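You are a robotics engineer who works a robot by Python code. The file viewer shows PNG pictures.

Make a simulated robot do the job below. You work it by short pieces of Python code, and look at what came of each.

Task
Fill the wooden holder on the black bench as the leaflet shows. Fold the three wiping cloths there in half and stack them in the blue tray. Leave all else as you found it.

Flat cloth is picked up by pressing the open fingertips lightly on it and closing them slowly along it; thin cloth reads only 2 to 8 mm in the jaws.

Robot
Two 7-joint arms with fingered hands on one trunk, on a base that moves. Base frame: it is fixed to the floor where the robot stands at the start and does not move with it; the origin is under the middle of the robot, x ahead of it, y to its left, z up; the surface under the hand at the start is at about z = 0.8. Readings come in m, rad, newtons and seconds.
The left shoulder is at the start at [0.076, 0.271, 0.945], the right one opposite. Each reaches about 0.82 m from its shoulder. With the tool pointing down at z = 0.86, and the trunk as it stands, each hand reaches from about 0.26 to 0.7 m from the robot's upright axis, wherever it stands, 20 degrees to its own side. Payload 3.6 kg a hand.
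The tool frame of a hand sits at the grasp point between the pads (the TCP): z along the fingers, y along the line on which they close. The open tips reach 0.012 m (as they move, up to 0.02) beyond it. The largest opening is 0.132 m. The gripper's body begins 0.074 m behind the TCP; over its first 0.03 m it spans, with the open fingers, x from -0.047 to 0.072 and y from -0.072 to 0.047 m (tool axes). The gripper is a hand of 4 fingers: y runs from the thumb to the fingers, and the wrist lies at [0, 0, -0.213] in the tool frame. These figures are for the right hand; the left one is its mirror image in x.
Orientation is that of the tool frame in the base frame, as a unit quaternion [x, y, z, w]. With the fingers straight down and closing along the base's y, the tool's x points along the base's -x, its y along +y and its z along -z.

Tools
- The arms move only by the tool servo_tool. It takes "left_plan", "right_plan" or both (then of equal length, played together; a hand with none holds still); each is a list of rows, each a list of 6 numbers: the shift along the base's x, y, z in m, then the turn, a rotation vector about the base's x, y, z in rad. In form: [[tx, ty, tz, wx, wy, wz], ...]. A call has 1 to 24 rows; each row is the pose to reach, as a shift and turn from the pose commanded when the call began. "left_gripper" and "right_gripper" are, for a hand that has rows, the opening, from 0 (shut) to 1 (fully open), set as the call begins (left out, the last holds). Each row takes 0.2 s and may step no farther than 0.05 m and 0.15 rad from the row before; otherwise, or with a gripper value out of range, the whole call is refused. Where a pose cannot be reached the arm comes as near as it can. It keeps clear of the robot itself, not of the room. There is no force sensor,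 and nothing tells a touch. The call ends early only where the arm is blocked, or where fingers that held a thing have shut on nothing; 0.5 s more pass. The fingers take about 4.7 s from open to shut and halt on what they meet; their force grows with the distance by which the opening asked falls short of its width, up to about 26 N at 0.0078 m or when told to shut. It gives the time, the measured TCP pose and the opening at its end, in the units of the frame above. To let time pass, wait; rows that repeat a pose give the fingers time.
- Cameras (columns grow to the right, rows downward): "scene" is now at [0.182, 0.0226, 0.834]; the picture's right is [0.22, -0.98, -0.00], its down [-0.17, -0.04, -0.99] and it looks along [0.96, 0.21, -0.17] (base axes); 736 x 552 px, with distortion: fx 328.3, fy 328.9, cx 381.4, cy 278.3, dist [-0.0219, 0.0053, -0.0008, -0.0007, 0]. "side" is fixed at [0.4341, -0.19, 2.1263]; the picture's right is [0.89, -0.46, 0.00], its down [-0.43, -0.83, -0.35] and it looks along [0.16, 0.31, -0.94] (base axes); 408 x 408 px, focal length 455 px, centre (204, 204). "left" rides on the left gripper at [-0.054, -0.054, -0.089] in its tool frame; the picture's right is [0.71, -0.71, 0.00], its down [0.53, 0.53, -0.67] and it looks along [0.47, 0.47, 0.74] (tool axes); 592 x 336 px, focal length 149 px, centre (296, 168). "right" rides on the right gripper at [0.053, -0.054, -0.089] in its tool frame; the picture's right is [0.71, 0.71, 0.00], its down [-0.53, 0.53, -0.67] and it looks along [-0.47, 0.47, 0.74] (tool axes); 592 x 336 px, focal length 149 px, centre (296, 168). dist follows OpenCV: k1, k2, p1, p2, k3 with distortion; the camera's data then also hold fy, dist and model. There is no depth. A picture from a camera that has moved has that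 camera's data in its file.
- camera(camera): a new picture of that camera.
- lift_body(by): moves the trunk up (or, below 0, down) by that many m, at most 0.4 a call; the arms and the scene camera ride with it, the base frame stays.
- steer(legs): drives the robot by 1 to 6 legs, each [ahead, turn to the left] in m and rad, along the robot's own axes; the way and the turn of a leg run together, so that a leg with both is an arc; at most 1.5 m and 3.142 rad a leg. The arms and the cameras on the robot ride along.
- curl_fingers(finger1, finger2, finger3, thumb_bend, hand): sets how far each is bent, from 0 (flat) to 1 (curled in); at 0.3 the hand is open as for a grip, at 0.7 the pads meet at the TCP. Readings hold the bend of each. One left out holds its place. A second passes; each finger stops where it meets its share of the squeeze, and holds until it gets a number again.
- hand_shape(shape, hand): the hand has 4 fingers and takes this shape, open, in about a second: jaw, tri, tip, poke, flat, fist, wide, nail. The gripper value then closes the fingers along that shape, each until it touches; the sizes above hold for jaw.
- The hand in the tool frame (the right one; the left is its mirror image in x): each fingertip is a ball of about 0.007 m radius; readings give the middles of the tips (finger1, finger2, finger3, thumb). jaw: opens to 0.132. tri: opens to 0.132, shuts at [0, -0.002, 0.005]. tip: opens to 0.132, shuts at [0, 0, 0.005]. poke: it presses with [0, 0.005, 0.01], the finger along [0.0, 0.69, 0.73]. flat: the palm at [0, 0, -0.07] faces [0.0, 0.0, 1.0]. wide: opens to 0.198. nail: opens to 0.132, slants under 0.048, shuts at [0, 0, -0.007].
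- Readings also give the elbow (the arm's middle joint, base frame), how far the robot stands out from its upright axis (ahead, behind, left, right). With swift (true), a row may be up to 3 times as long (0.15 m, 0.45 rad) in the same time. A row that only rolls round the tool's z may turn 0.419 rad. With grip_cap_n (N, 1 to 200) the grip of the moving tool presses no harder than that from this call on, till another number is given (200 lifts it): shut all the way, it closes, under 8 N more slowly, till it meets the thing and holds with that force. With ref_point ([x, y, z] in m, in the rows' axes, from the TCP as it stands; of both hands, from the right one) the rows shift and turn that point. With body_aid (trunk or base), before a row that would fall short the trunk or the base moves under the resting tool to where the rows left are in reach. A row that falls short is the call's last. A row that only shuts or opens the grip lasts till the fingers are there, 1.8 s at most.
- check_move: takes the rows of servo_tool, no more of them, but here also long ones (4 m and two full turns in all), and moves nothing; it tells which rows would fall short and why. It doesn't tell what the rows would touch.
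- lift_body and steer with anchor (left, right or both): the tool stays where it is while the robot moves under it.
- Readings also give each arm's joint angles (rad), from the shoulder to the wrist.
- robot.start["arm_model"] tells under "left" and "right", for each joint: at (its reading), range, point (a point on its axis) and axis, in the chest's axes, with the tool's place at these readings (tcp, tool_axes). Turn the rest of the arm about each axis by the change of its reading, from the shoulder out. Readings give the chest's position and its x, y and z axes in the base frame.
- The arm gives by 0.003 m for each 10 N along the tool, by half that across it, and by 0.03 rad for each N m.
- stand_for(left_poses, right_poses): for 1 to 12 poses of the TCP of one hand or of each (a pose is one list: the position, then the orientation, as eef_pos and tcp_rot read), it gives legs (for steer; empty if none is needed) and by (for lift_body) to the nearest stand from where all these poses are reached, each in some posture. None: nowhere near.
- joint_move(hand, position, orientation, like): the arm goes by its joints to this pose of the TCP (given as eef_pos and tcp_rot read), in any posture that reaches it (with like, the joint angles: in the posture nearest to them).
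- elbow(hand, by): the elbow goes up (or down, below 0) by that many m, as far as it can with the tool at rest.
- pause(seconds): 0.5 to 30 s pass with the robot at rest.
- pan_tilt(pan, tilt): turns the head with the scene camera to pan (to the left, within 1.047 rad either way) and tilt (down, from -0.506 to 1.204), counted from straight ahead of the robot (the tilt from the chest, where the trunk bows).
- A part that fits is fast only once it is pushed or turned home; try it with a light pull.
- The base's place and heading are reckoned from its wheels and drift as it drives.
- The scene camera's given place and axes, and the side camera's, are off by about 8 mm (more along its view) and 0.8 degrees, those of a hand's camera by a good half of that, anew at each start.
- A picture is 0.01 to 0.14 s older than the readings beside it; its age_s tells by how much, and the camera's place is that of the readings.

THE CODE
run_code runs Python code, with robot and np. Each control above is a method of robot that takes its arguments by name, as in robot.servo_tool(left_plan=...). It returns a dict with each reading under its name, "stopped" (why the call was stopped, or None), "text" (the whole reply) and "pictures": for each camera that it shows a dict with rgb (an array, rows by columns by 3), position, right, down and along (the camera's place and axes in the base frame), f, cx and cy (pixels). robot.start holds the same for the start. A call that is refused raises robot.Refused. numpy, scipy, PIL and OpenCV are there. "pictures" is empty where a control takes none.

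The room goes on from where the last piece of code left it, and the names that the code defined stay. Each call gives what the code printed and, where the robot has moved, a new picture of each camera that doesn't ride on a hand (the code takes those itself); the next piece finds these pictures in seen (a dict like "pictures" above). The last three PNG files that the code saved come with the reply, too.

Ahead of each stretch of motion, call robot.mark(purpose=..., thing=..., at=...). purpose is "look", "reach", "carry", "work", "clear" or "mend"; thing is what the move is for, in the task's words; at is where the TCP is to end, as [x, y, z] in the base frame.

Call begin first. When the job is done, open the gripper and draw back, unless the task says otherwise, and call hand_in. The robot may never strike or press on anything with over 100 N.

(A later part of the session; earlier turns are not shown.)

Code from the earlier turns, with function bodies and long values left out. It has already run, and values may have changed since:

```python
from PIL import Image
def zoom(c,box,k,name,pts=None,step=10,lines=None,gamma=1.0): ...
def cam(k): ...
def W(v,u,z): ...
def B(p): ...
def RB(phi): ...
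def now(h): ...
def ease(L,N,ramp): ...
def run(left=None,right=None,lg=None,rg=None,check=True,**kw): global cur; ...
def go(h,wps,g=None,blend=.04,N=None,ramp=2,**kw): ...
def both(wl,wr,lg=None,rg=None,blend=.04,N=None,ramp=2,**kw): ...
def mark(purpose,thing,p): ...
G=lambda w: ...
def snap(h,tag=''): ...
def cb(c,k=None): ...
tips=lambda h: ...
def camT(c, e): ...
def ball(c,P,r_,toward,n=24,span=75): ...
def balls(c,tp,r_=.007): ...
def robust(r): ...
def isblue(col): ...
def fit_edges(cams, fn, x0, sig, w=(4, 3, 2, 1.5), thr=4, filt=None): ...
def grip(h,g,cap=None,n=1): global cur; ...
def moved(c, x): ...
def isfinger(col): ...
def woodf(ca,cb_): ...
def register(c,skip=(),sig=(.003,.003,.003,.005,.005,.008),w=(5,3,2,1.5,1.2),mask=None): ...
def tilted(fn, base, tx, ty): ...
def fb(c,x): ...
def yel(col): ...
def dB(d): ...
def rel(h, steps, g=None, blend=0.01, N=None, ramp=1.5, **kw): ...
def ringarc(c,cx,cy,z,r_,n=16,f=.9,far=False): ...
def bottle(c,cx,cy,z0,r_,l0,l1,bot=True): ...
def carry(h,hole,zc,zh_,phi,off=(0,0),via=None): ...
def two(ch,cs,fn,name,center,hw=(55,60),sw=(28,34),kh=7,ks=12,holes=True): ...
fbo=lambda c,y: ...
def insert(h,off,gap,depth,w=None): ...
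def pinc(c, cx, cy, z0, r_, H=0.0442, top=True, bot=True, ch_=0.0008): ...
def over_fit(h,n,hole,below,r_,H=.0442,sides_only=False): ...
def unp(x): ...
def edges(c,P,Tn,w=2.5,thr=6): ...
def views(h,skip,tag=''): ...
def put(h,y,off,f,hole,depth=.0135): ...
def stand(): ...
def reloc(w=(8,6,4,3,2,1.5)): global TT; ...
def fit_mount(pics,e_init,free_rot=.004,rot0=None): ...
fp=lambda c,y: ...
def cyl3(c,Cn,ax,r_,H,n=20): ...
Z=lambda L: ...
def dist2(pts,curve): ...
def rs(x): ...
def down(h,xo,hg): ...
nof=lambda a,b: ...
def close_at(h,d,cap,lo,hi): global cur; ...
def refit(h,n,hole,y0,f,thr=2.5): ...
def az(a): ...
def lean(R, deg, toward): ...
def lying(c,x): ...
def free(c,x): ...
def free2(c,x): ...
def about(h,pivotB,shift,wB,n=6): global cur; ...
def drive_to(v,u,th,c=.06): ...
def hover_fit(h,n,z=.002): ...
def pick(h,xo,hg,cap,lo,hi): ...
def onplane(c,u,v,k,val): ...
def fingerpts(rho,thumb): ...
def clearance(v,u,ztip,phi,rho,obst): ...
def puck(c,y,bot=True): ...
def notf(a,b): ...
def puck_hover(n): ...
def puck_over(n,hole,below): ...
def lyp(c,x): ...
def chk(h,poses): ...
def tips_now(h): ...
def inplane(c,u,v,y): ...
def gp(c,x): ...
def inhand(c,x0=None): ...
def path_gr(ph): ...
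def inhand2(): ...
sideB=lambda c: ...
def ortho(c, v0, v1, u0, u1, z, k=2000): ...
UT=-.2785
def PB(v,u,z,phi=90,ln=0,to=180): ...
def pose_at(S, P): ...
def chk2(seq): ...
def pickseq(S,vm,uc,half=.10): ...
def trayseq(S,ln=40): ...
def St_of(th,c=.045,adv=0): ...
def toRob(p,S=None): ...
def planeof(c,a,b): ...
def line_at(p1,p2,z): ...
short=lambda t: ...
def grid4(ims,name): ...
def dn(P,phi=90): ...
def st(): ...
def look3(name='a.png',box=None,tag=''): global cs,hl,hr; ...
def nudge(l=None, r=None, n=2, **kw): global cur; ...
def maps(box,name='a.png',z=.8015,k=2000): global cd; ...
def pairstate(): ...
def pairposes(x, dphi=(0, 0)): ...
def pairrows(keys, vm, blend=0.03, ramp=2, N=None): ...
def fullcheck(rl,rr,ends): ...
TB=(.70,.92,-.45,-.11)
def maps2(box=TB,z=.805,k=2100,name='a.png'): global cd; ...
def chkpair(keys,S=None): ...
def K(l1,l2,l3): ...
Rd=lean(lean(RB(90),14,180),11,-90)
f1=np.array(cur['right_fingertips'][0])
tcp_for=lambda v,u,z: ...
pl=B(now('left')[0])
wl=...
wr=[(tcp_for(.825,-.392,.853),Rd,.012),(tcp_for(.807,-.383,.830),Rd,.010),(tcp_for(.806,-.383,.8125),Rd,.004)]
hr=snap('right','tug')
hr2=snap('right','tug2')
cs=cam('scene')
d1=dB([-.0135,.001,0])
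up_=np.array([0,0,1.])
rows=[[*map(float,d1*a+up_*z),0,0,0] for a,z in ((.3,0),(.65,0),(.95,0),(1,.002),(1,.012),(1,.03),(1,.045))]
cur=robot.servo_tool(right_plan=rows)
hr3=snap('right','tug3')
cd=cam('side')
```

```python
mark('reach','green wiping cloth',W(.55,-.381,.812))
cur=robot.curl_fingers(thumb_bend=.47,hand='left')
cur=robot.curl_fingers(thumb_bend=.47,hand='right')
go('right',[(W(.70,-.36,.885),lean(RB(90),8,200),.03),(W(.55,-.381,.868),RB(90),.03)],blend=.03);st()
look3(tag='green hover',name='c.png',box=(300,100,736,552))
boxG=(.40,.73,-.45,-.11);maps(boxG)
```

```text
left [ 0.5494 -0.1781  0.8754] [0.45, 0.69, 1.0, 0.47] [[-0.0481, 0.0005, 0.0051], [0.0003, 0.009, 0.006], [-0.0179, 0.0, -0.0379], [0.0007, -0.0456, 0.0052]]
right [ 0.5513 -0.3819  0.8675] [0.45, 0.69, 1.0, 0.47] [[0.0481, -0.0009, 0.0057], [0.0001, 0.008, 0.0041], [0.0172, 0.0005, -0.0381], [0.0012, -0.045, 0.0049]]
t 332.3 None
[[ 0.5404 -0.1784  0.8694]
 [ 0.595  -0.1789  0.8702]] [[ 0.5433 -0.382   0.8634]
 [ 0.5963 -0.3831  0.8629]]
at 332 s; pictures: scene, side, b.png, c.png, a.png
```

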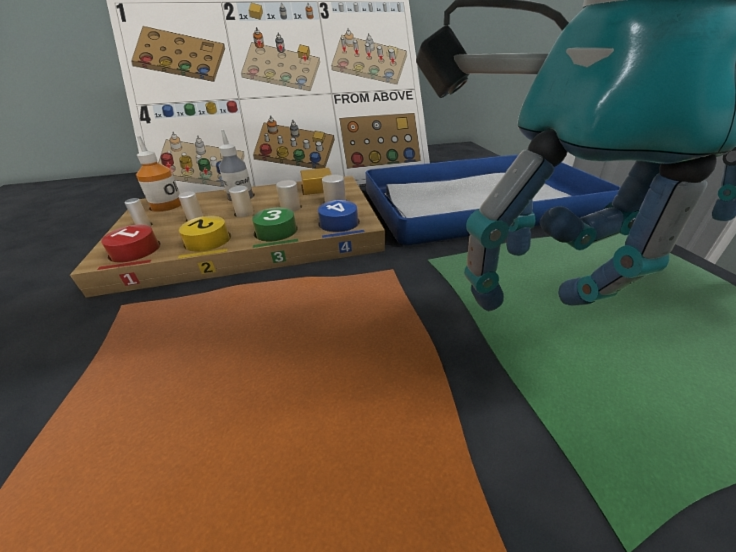

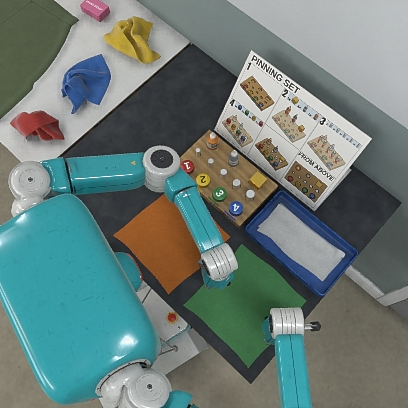

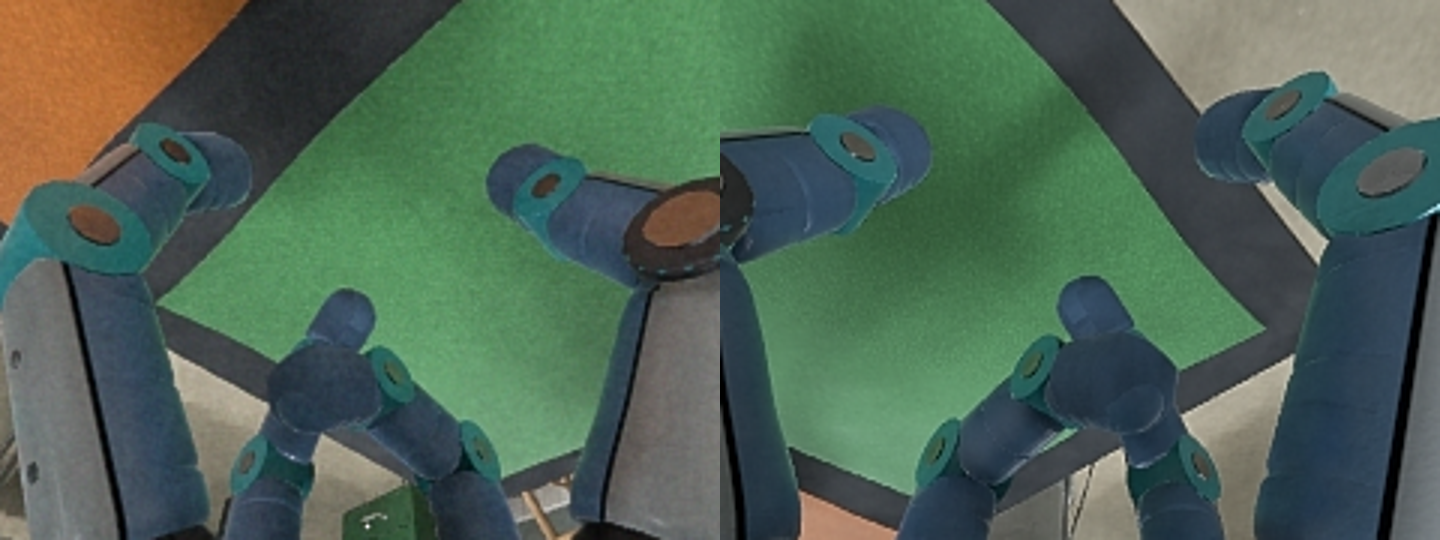

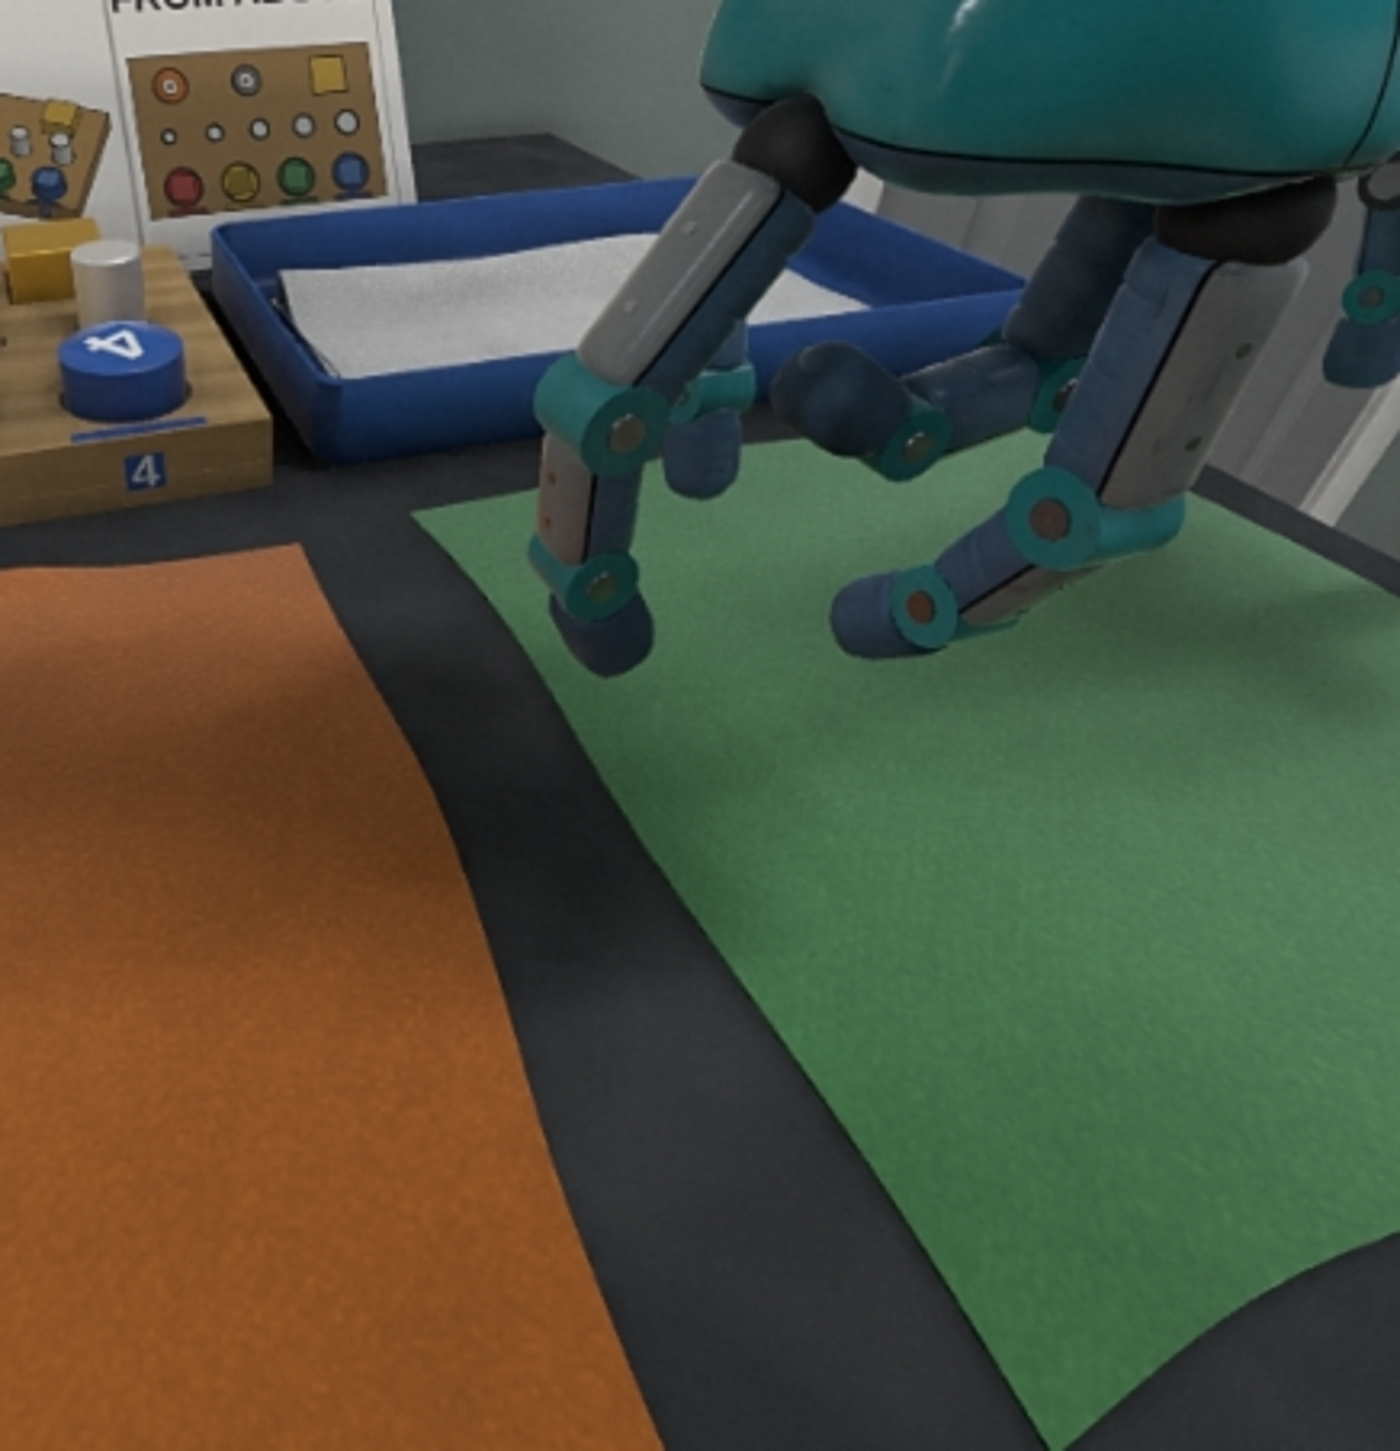

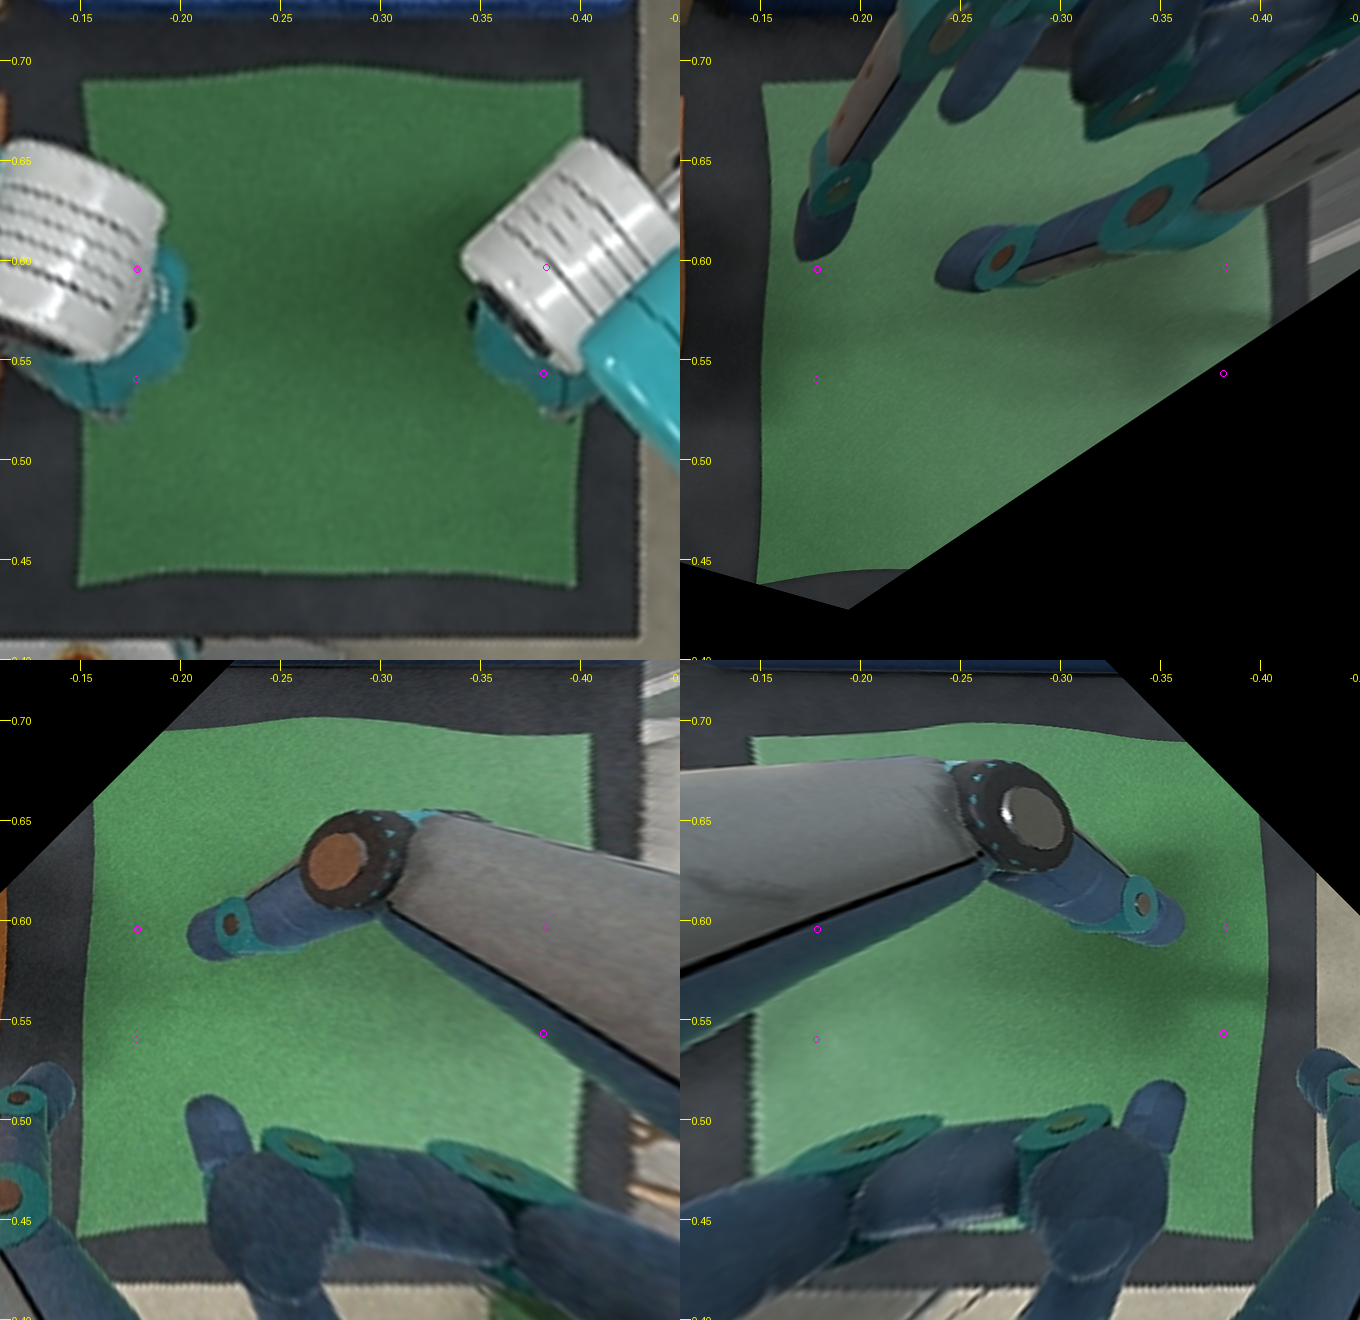

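```python
PL=np.array([.5545,-.177,.8158]);PR=np.array([.5505,-.379,.8118])
both(dn(PL),dn(PR),blend=.015);st()
look3(tag='green down',name='c.png',box=(400,200,736,552))
```

```text
left [ 0.5544 -0.1772  0.8163] [0.45, 0.69, 1.0, 0.47] [[-0.0481, 0.0005, 0.0051], [-0.0001, 0.0075, 0.0048], [-0.0179, 0.0, -0.0379], [0.0007, -0.0456, 0.0052]]
right [ 0.5501 -0.3789  0.812 ] [0.45, 0.69, 1.0, 0.47] [[0.0481, -0.0009, 0.0057], [0.0001, 0.008, 0.0041], [0.0172, 0.0005, -0.0381], [0.0012, -0.045, 0.0049]]
t 334.4 None
at 334 s; pictures: scene, side, b.png, c.png
```

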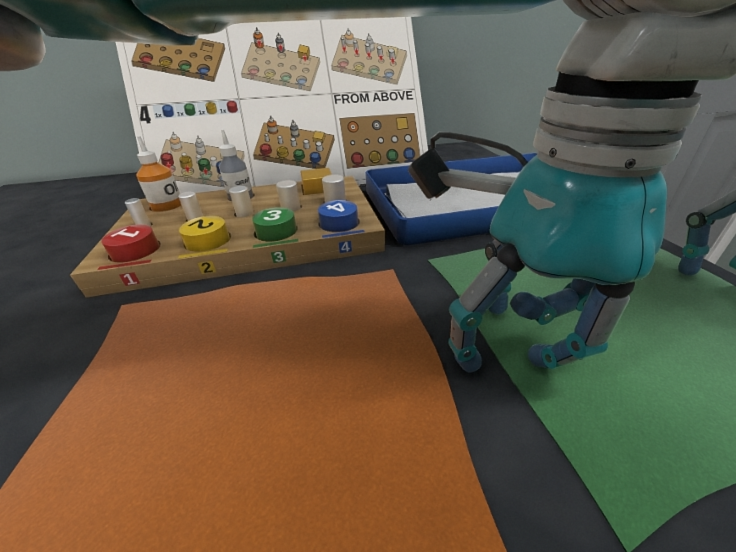

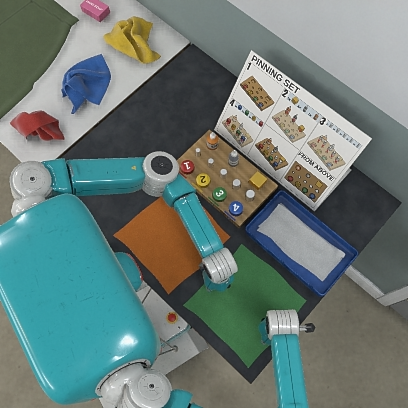

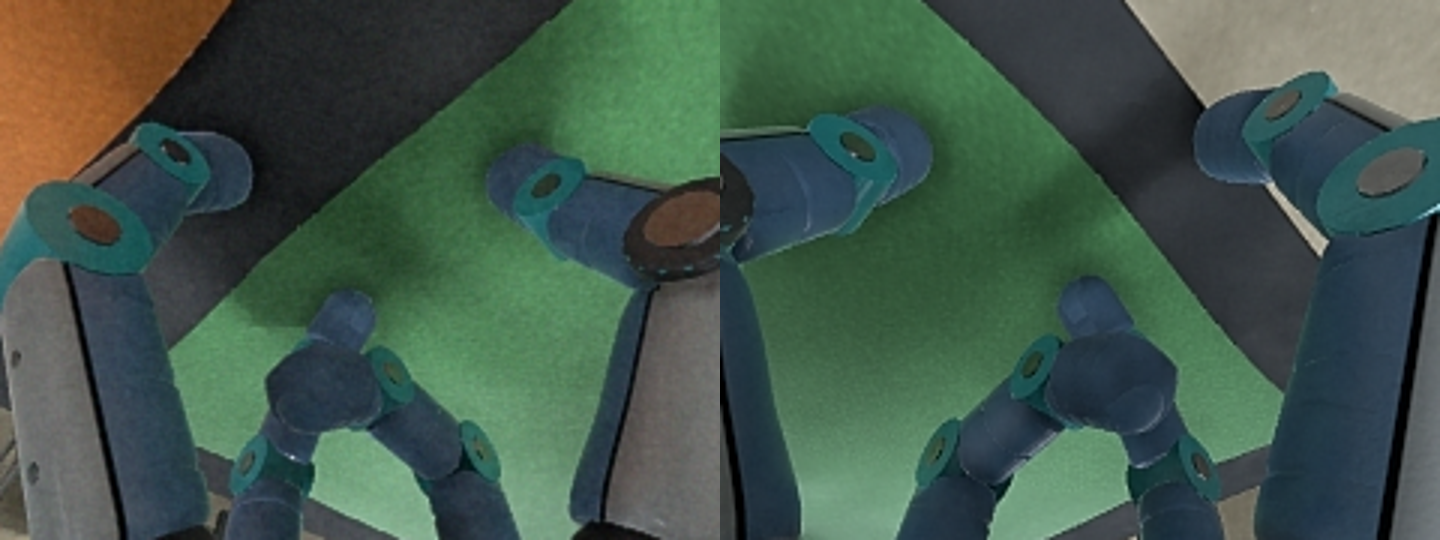

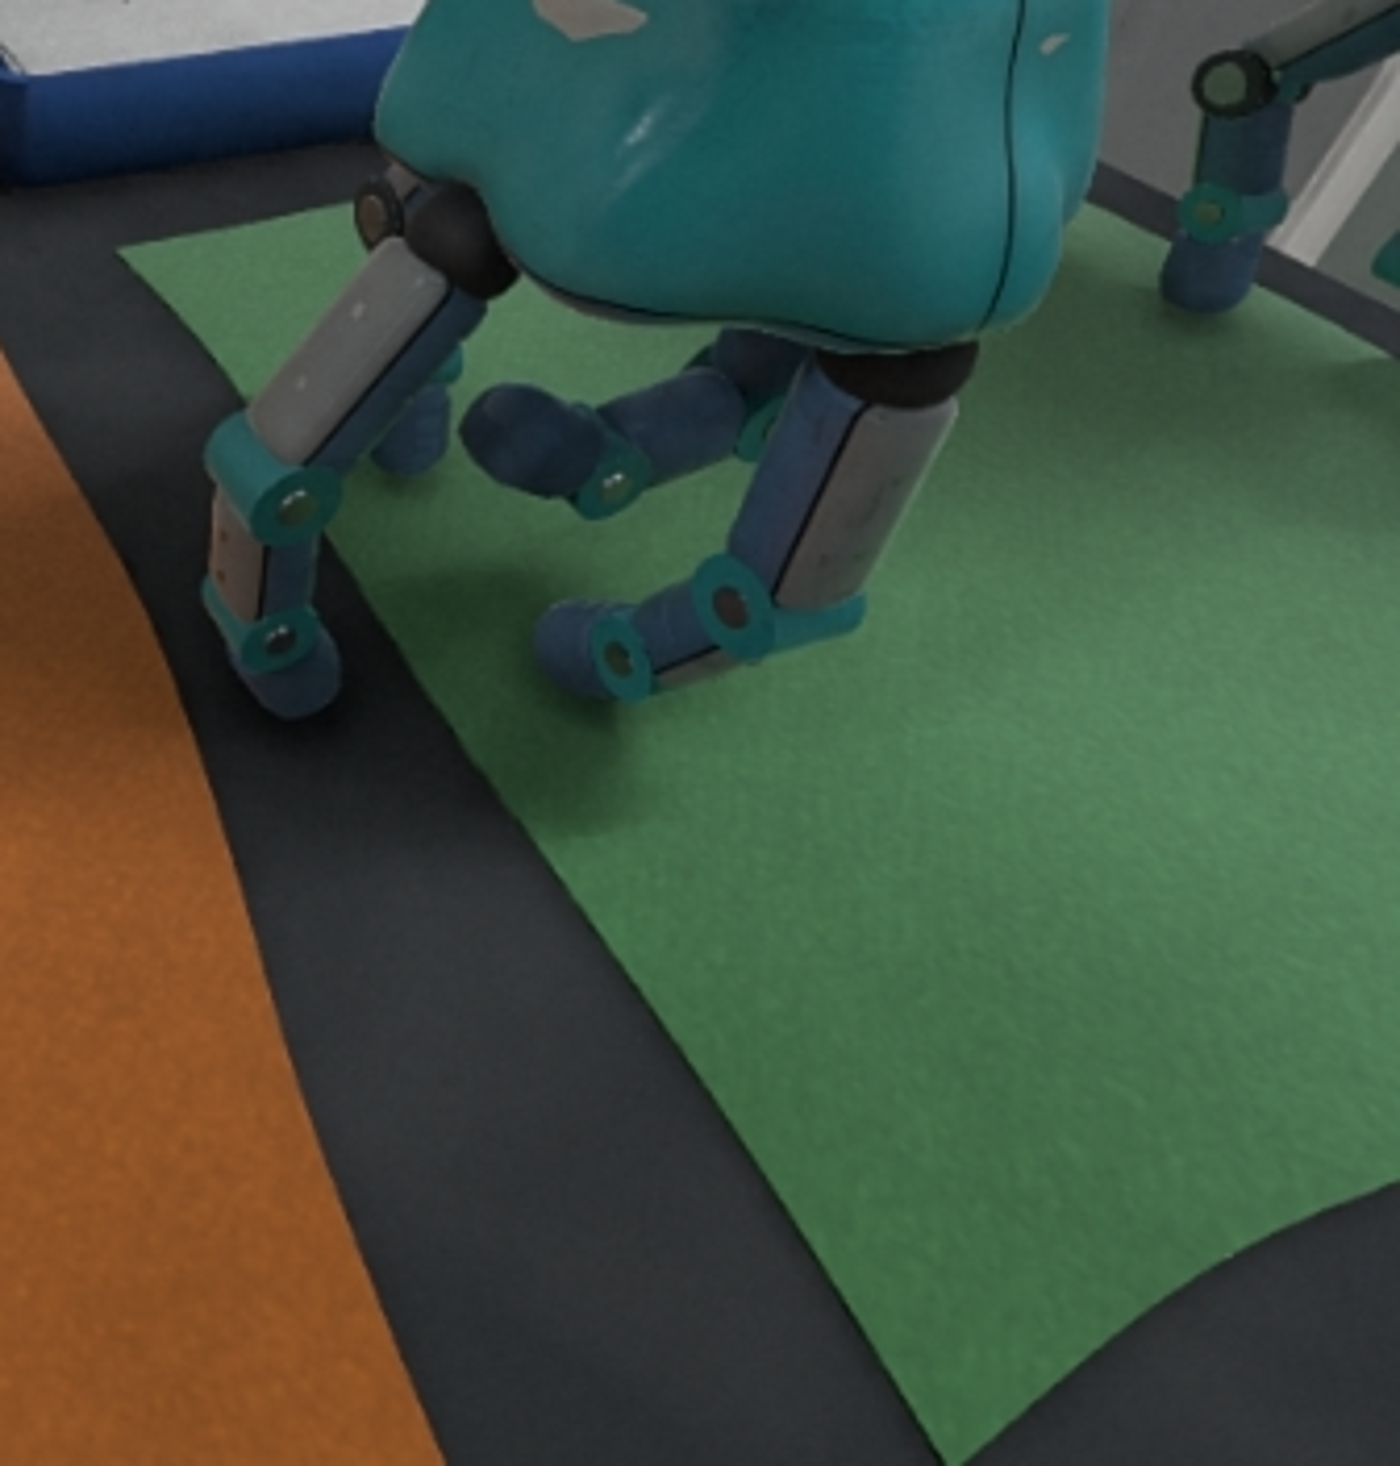

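```python
nudge([0,0,-.0012],[0,0,-.0012],n=1);st()
```

```text
left [ 0.554  -0.1772  0.8161] [0.45, 0.69, 1.0, 0.47] [[-0.0481, 0.0005, 0.0051], [-0.0001, 0.0075, 0.0048], [-0.0179, 0.0, -0.0379], [0.0007, -0.0456, 0.0052]]
right [ 0.5498 -0.3788  0.8115] [0.45, 0.7, 1.0, 0.47] [[0.0481, -0.0009, 0.0057], [0.0001, 0.008, 0.0041], [0.0172, 0.0005, -0.0381], [0.0012, -0.045, 0.0049]]
t 334.8 None
at 335 s; pictures: scene, side
```

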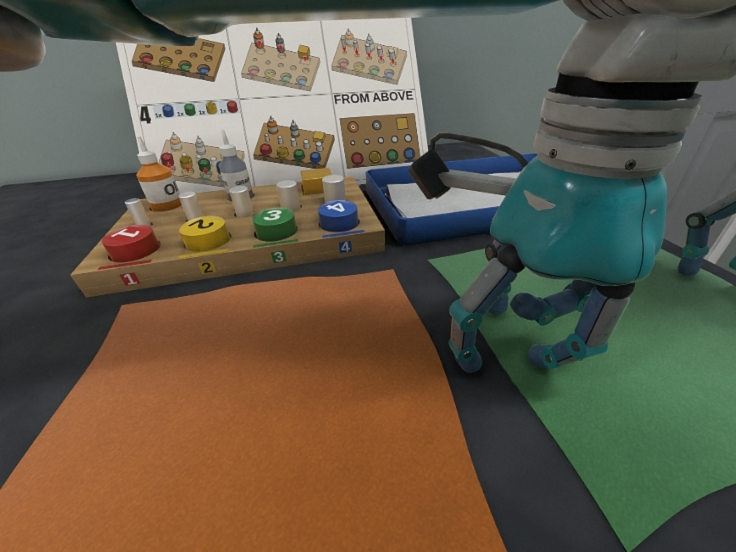

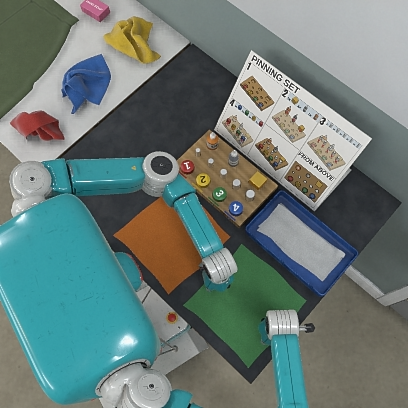

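```python
mark('work','green wiping cloth',W(*PL))
cur=robot.curl_fingers(thumb_bend=.705,hand='left');st()
cur=robot.curl_fingers(thumb_bend=.705,hand='right');st()
cur=robot.pause(seconds=.7);st()
look3(tag='green thumbs',name='c.png',box=(440,240,736,440));maps(boxG)
```

```text
left [ 0.559  -0.1775  0.8193] [0.45, 0.69, 1.0, 0.67] [[-0.0481, 0.0005, 0.0051], [0.0004, 0.0082, 0.0062], [-0.0179, 0.0, -0.0379], [0.0002, -0.019, 0.0086]]
right [ 0.5499 -0.3788  0.8114] [0.45, 0.7, 1.0, 0.47] [[0.0481, -0.0009, 0.0057], [0.0001, 0.008, 0.0041], [0.0172, 0.0005, -0.0381], [0.0012, -0.045, 0.0049]]
t 336.1 None
left [ 0.5564 -0.1775  0.8168] [0.45, 0.69, 1.0, 0.69] [[-0.0481, 0.0005, 0.0051], [0.0004, 0.0082, 0.0062], [-0.0179, 0.0, -0.0379], [0.0002, -0.0089, 0.0058]]
right [ 0.5516 -0.3781  0.8127] [0.45, 0.69, 1.0, 0.69] [[0.0481, -0.0009, 0.0057], [0.0001, 0.008, 0.0041], [0.0172, 0.0005, -0.0381], [-0.0001, -0.0102, 0.0062]]
t 337.6 None
left [ 0.5565 -0.1775  0.8168] [0.45, 0.69, 1.0, 0.69] [[-0.0481, 0.0005, 0.0051], [0.0004, 0.0082, 0.0062], [-0.0179, 0.0, -0.0379], [0.0002, -0.0089, 0.0058]]
right [ 0.5516 -0.3781  0.8127] [0.45, 0.69, 1.0, 0.7] [[0.0481, -0.0009, 0.0057], [-0.0001, 0.0093, 0.0047], [0.0172, 0.0005, -0.0381], [0.0, -0.0085, 0.0055]]
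t 338.6 None
[[ 0.5484 -0.178   0.8106]
 [ 0.5654 -0.1777  0.811 ]] [[ 0.5423 -0.3781  0.808 ]
 [ 0.5601 -0.3782  0.8072]]
at 339 s; pictures: scene, side, b.png, c.png, a.png
```

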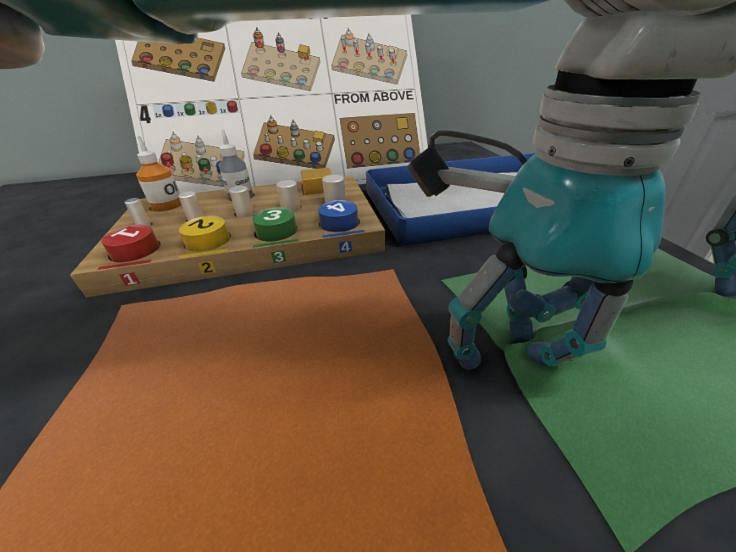

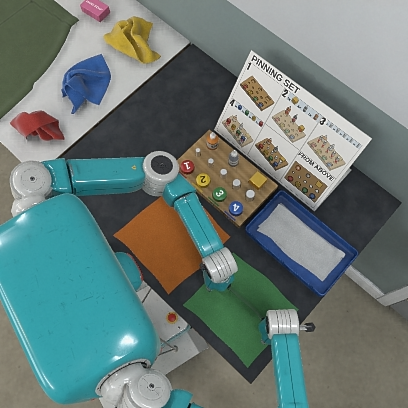

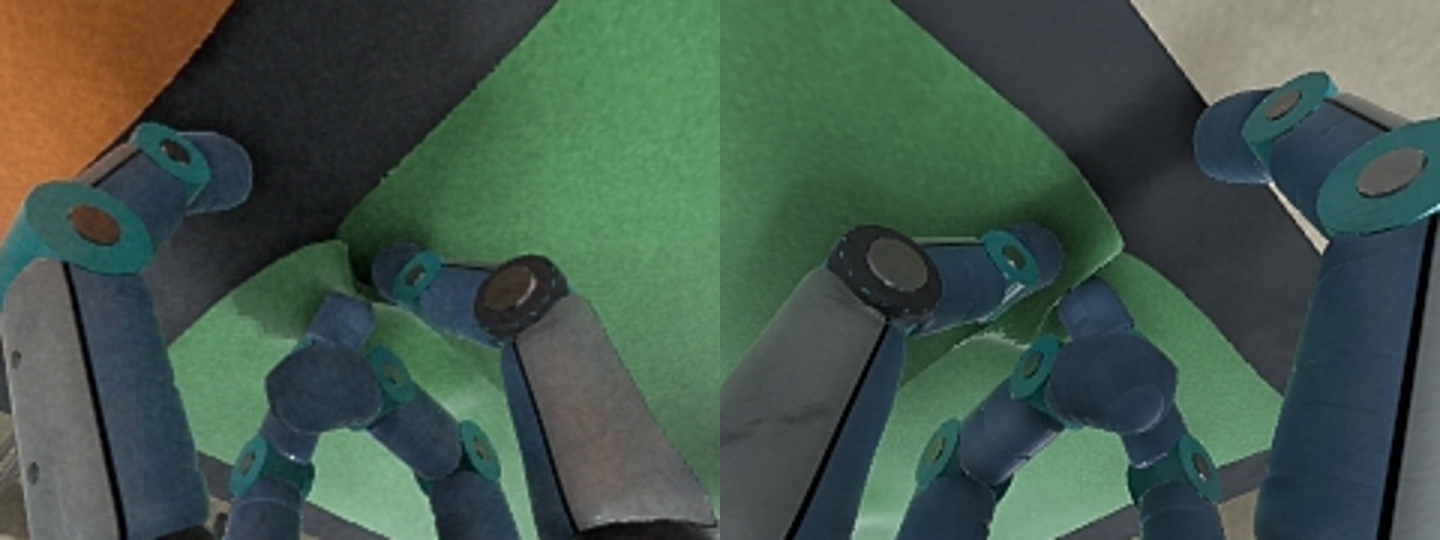

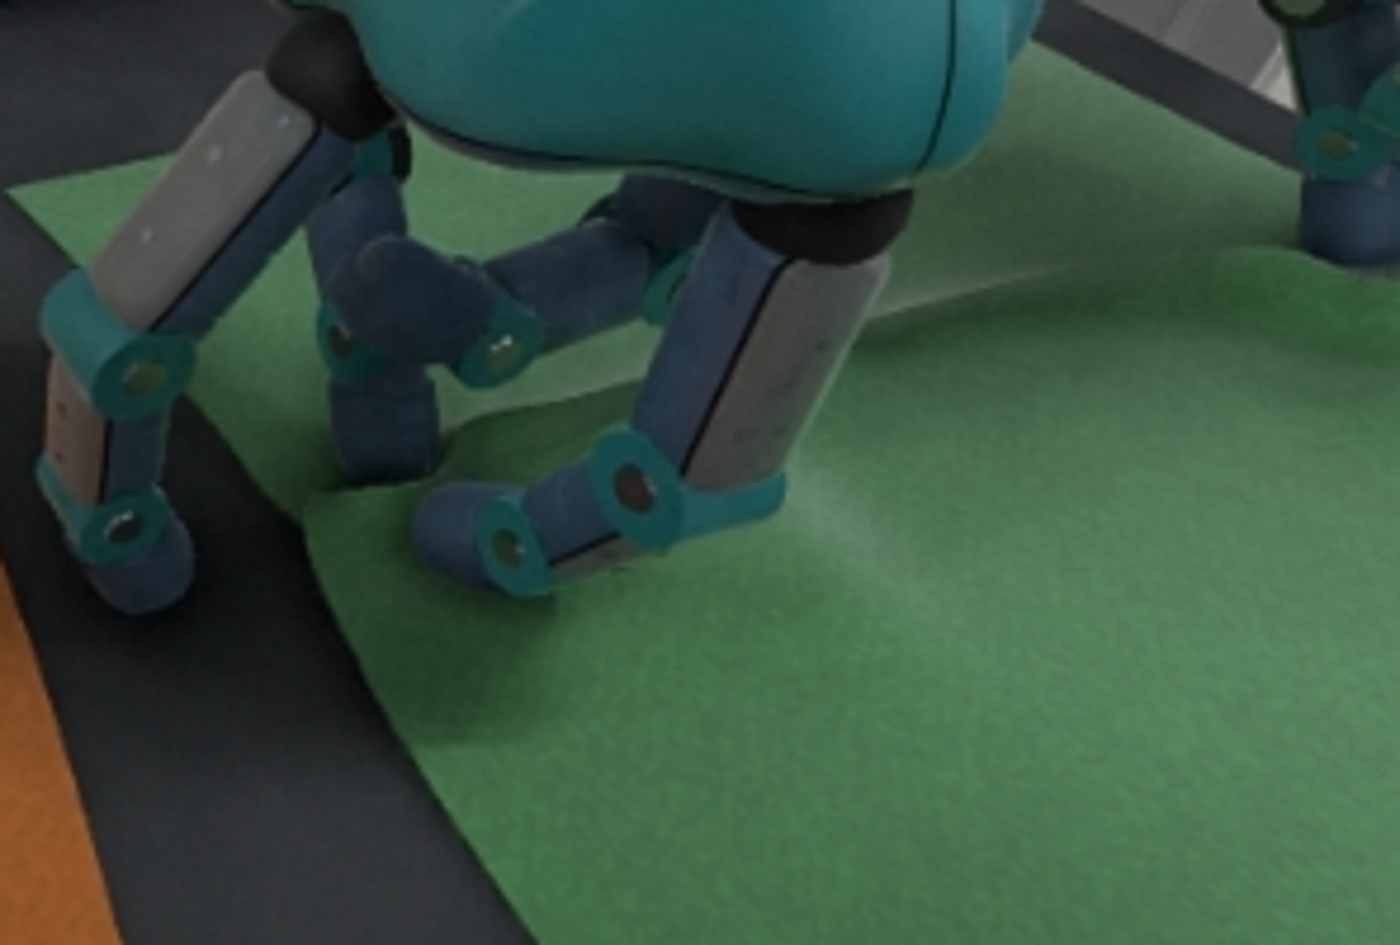

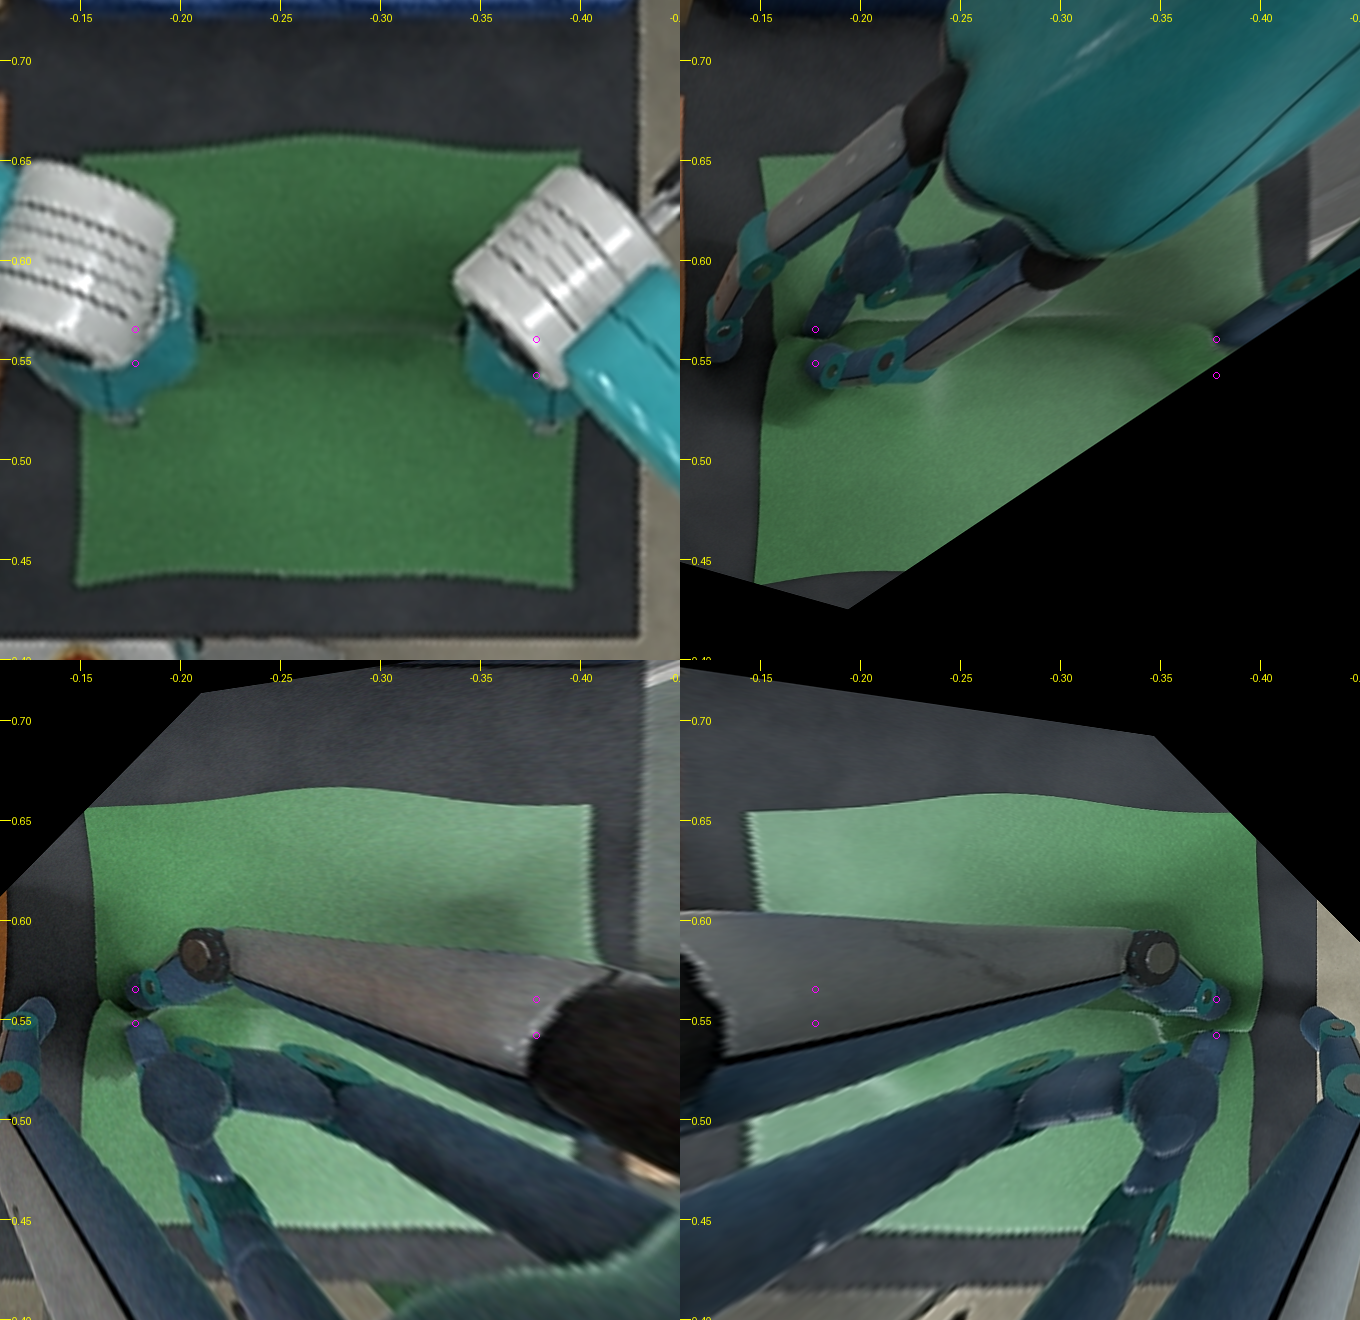

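```python
cur=robot.curl_fingers(finger2=.74,hand='left')
cur=robot.curl_fingers(finger2=.74,hand='right');st()
t=ease(1.,6,2)
cur=robot.servo_tool(left_plan=[[0,0,float(.040*a),0,0,0] for a in t],right_plan=[[0,0,float(.040*a),0,0,0] for a in t]);st()
look3(tag='green lift1',name='c.png',box=(400,180,736,480))
```

```text
left [ 0.5562 -0.1775  0.8169] [0.45, 0.72, 1.0, 0.69] [[-0.0481, 0.0005, 0.0051], [-0.0003, 0.0046, 0.0034], [-0.0179, 0.0, -0.0379], [0.0, -0.0102, 0.0065]]
right [ 0.5512 -0.3781  0.8127] [0.45, 0.71, 1.0, 0.7] [[0.0481, -0.0009, 0.0057], [0.0, 0.0064, 0.0041], [0.0172, 0.0005, -0.0381], [0.0, -0.0085, 0.0055]]
t 340.4 None
left [ 0.5543 -0.1769  0.8551] [0.45, 0.72, 1.0, 0.7] [[-0.0481, 0.0005, 0.0051], [-0.0003, 0.0046, 0.0034], [-0.0179, 0.0, -0.0379], [-0.0001, -0.0087, 0.0066]]
right [ 0.5504 -0.3789  0.8508] [0.45, 0.71, 1.0, 0.7] [[0.0481, -0.0009, 0.0057], [0.0002, 0.0051, 0.0041], [0.0172, 0.0005, -0.0381], [0.0, -0.0085, 0.0055]]
t 342.1 None
at 342 s; pictures: scene, side, b.png, c.png
```

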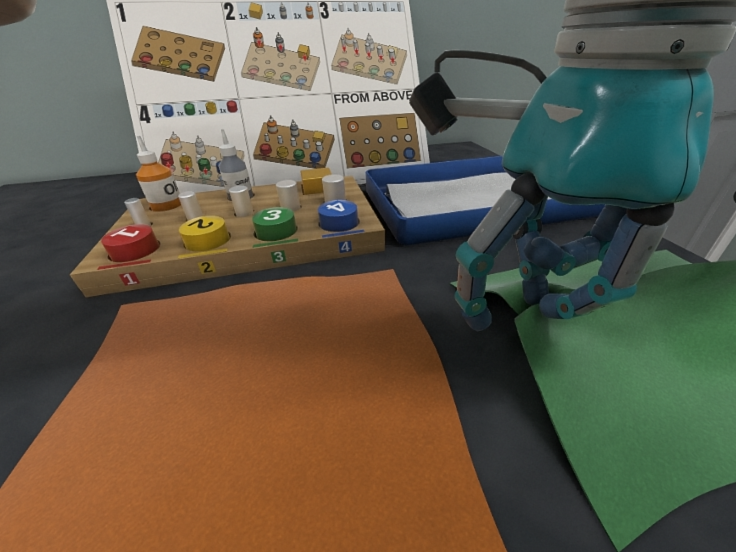

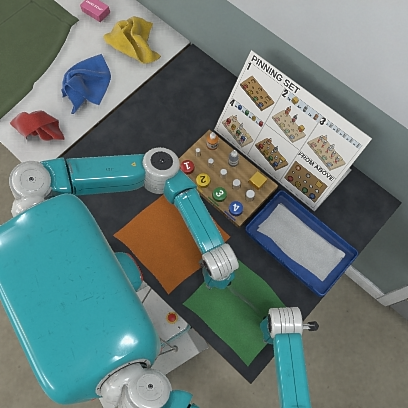

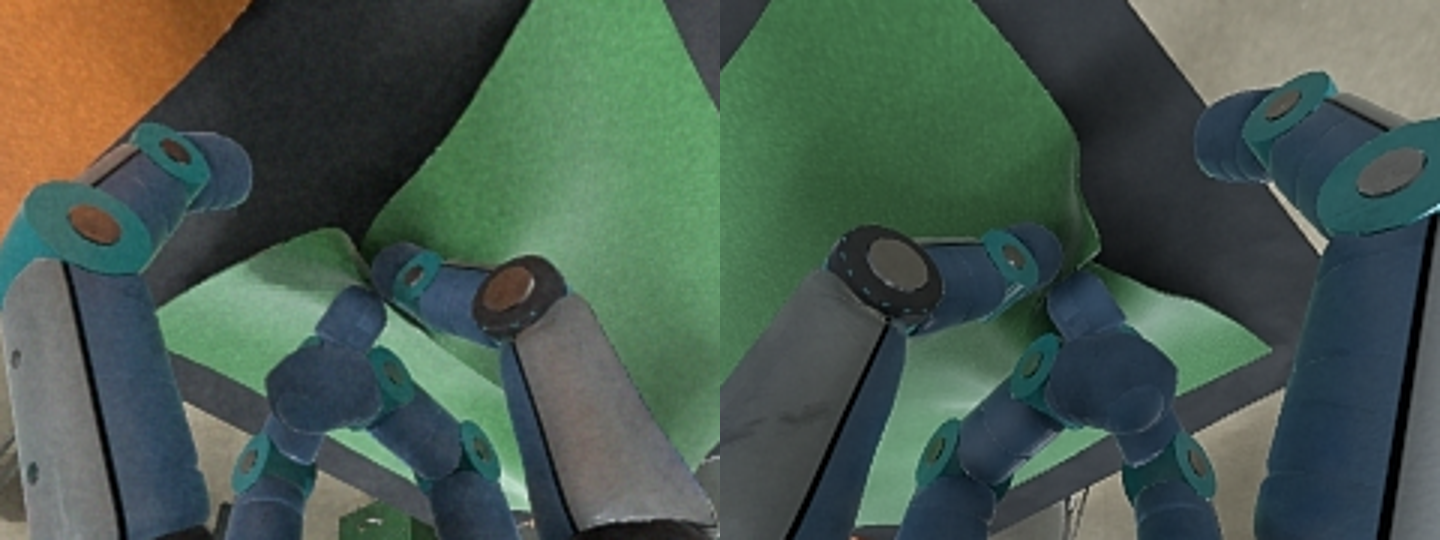

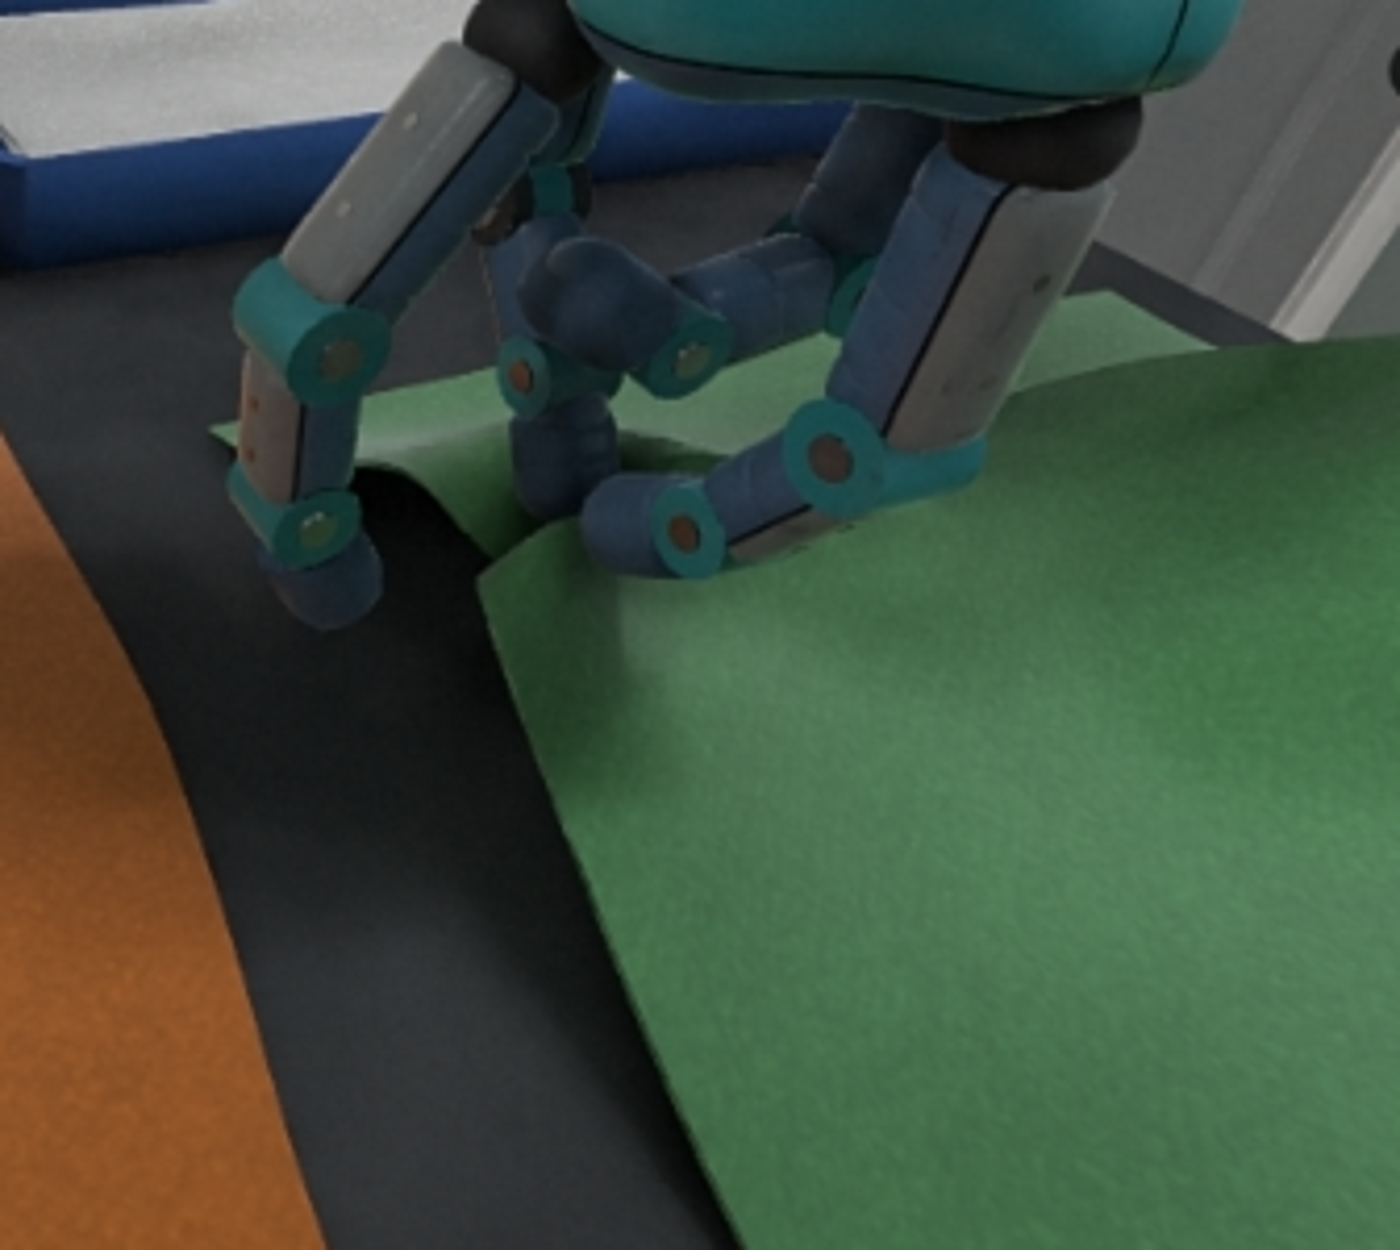

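```python
mark('carry','green wiping cloth',W(.777,UT+.1,.851))
x=pairstate();print(x);hw=x[5]+.0005;dz=.0018
keys=[[x[0]+.005,x[1],.955,90,0,hw,dz],[.66,UT,.975,90,8,hw,dz],[.78,UT,.975,90,24,hw,dz],[.858,UT,.966,90,36,hw,dz]]
rl,rr=pairrows(keys,[.022,.028,.028,.02],blend=.035,ramp=2.5)
t=fullcheck(rl,rr,([.85,UT,.92,90,35,hw,dz],[.77,UT,.85,90,33,hw,dz]));print(len(rl),t)
if t.startswith('every'):
    run(rl,rr);st();print(pairstate())
    look3(tag='green over tray',box=(330,0,700,260),name='c.png')
```

```text
[ 0.5524 -0.2779  0.8529 88.911  -0.0924  0.101   0.0021]
20 every row is in reach
left [ 0.8585 -0.1768  0.9668] [0.45, 0.72, 1.0, 0.7] [[-0.0481, 0.0005, 0.0051], [-0.0003, 0.0046, 0.0034], [-0.0179, 0.0, -0.0379], [-0.0001, -0.0087, 0.0066]]
right [ 0.8579 -0.3801  0.9637] [0.45, 0.71, 1.0, 0.7] [[0.0481, -0.0009, 0.0057], [0.0004, 0.0047, 0.0032], [0.0172, 0.0005, -0.0381], [0.0, -0.0085, 0.0055]]
t 346.6 None
[ 0.8582 -0.2785  0.9652 89.8109 36.0183  0.1016  0.0015]
at 348 s; pictures: scene, side, b.png, c.png
```

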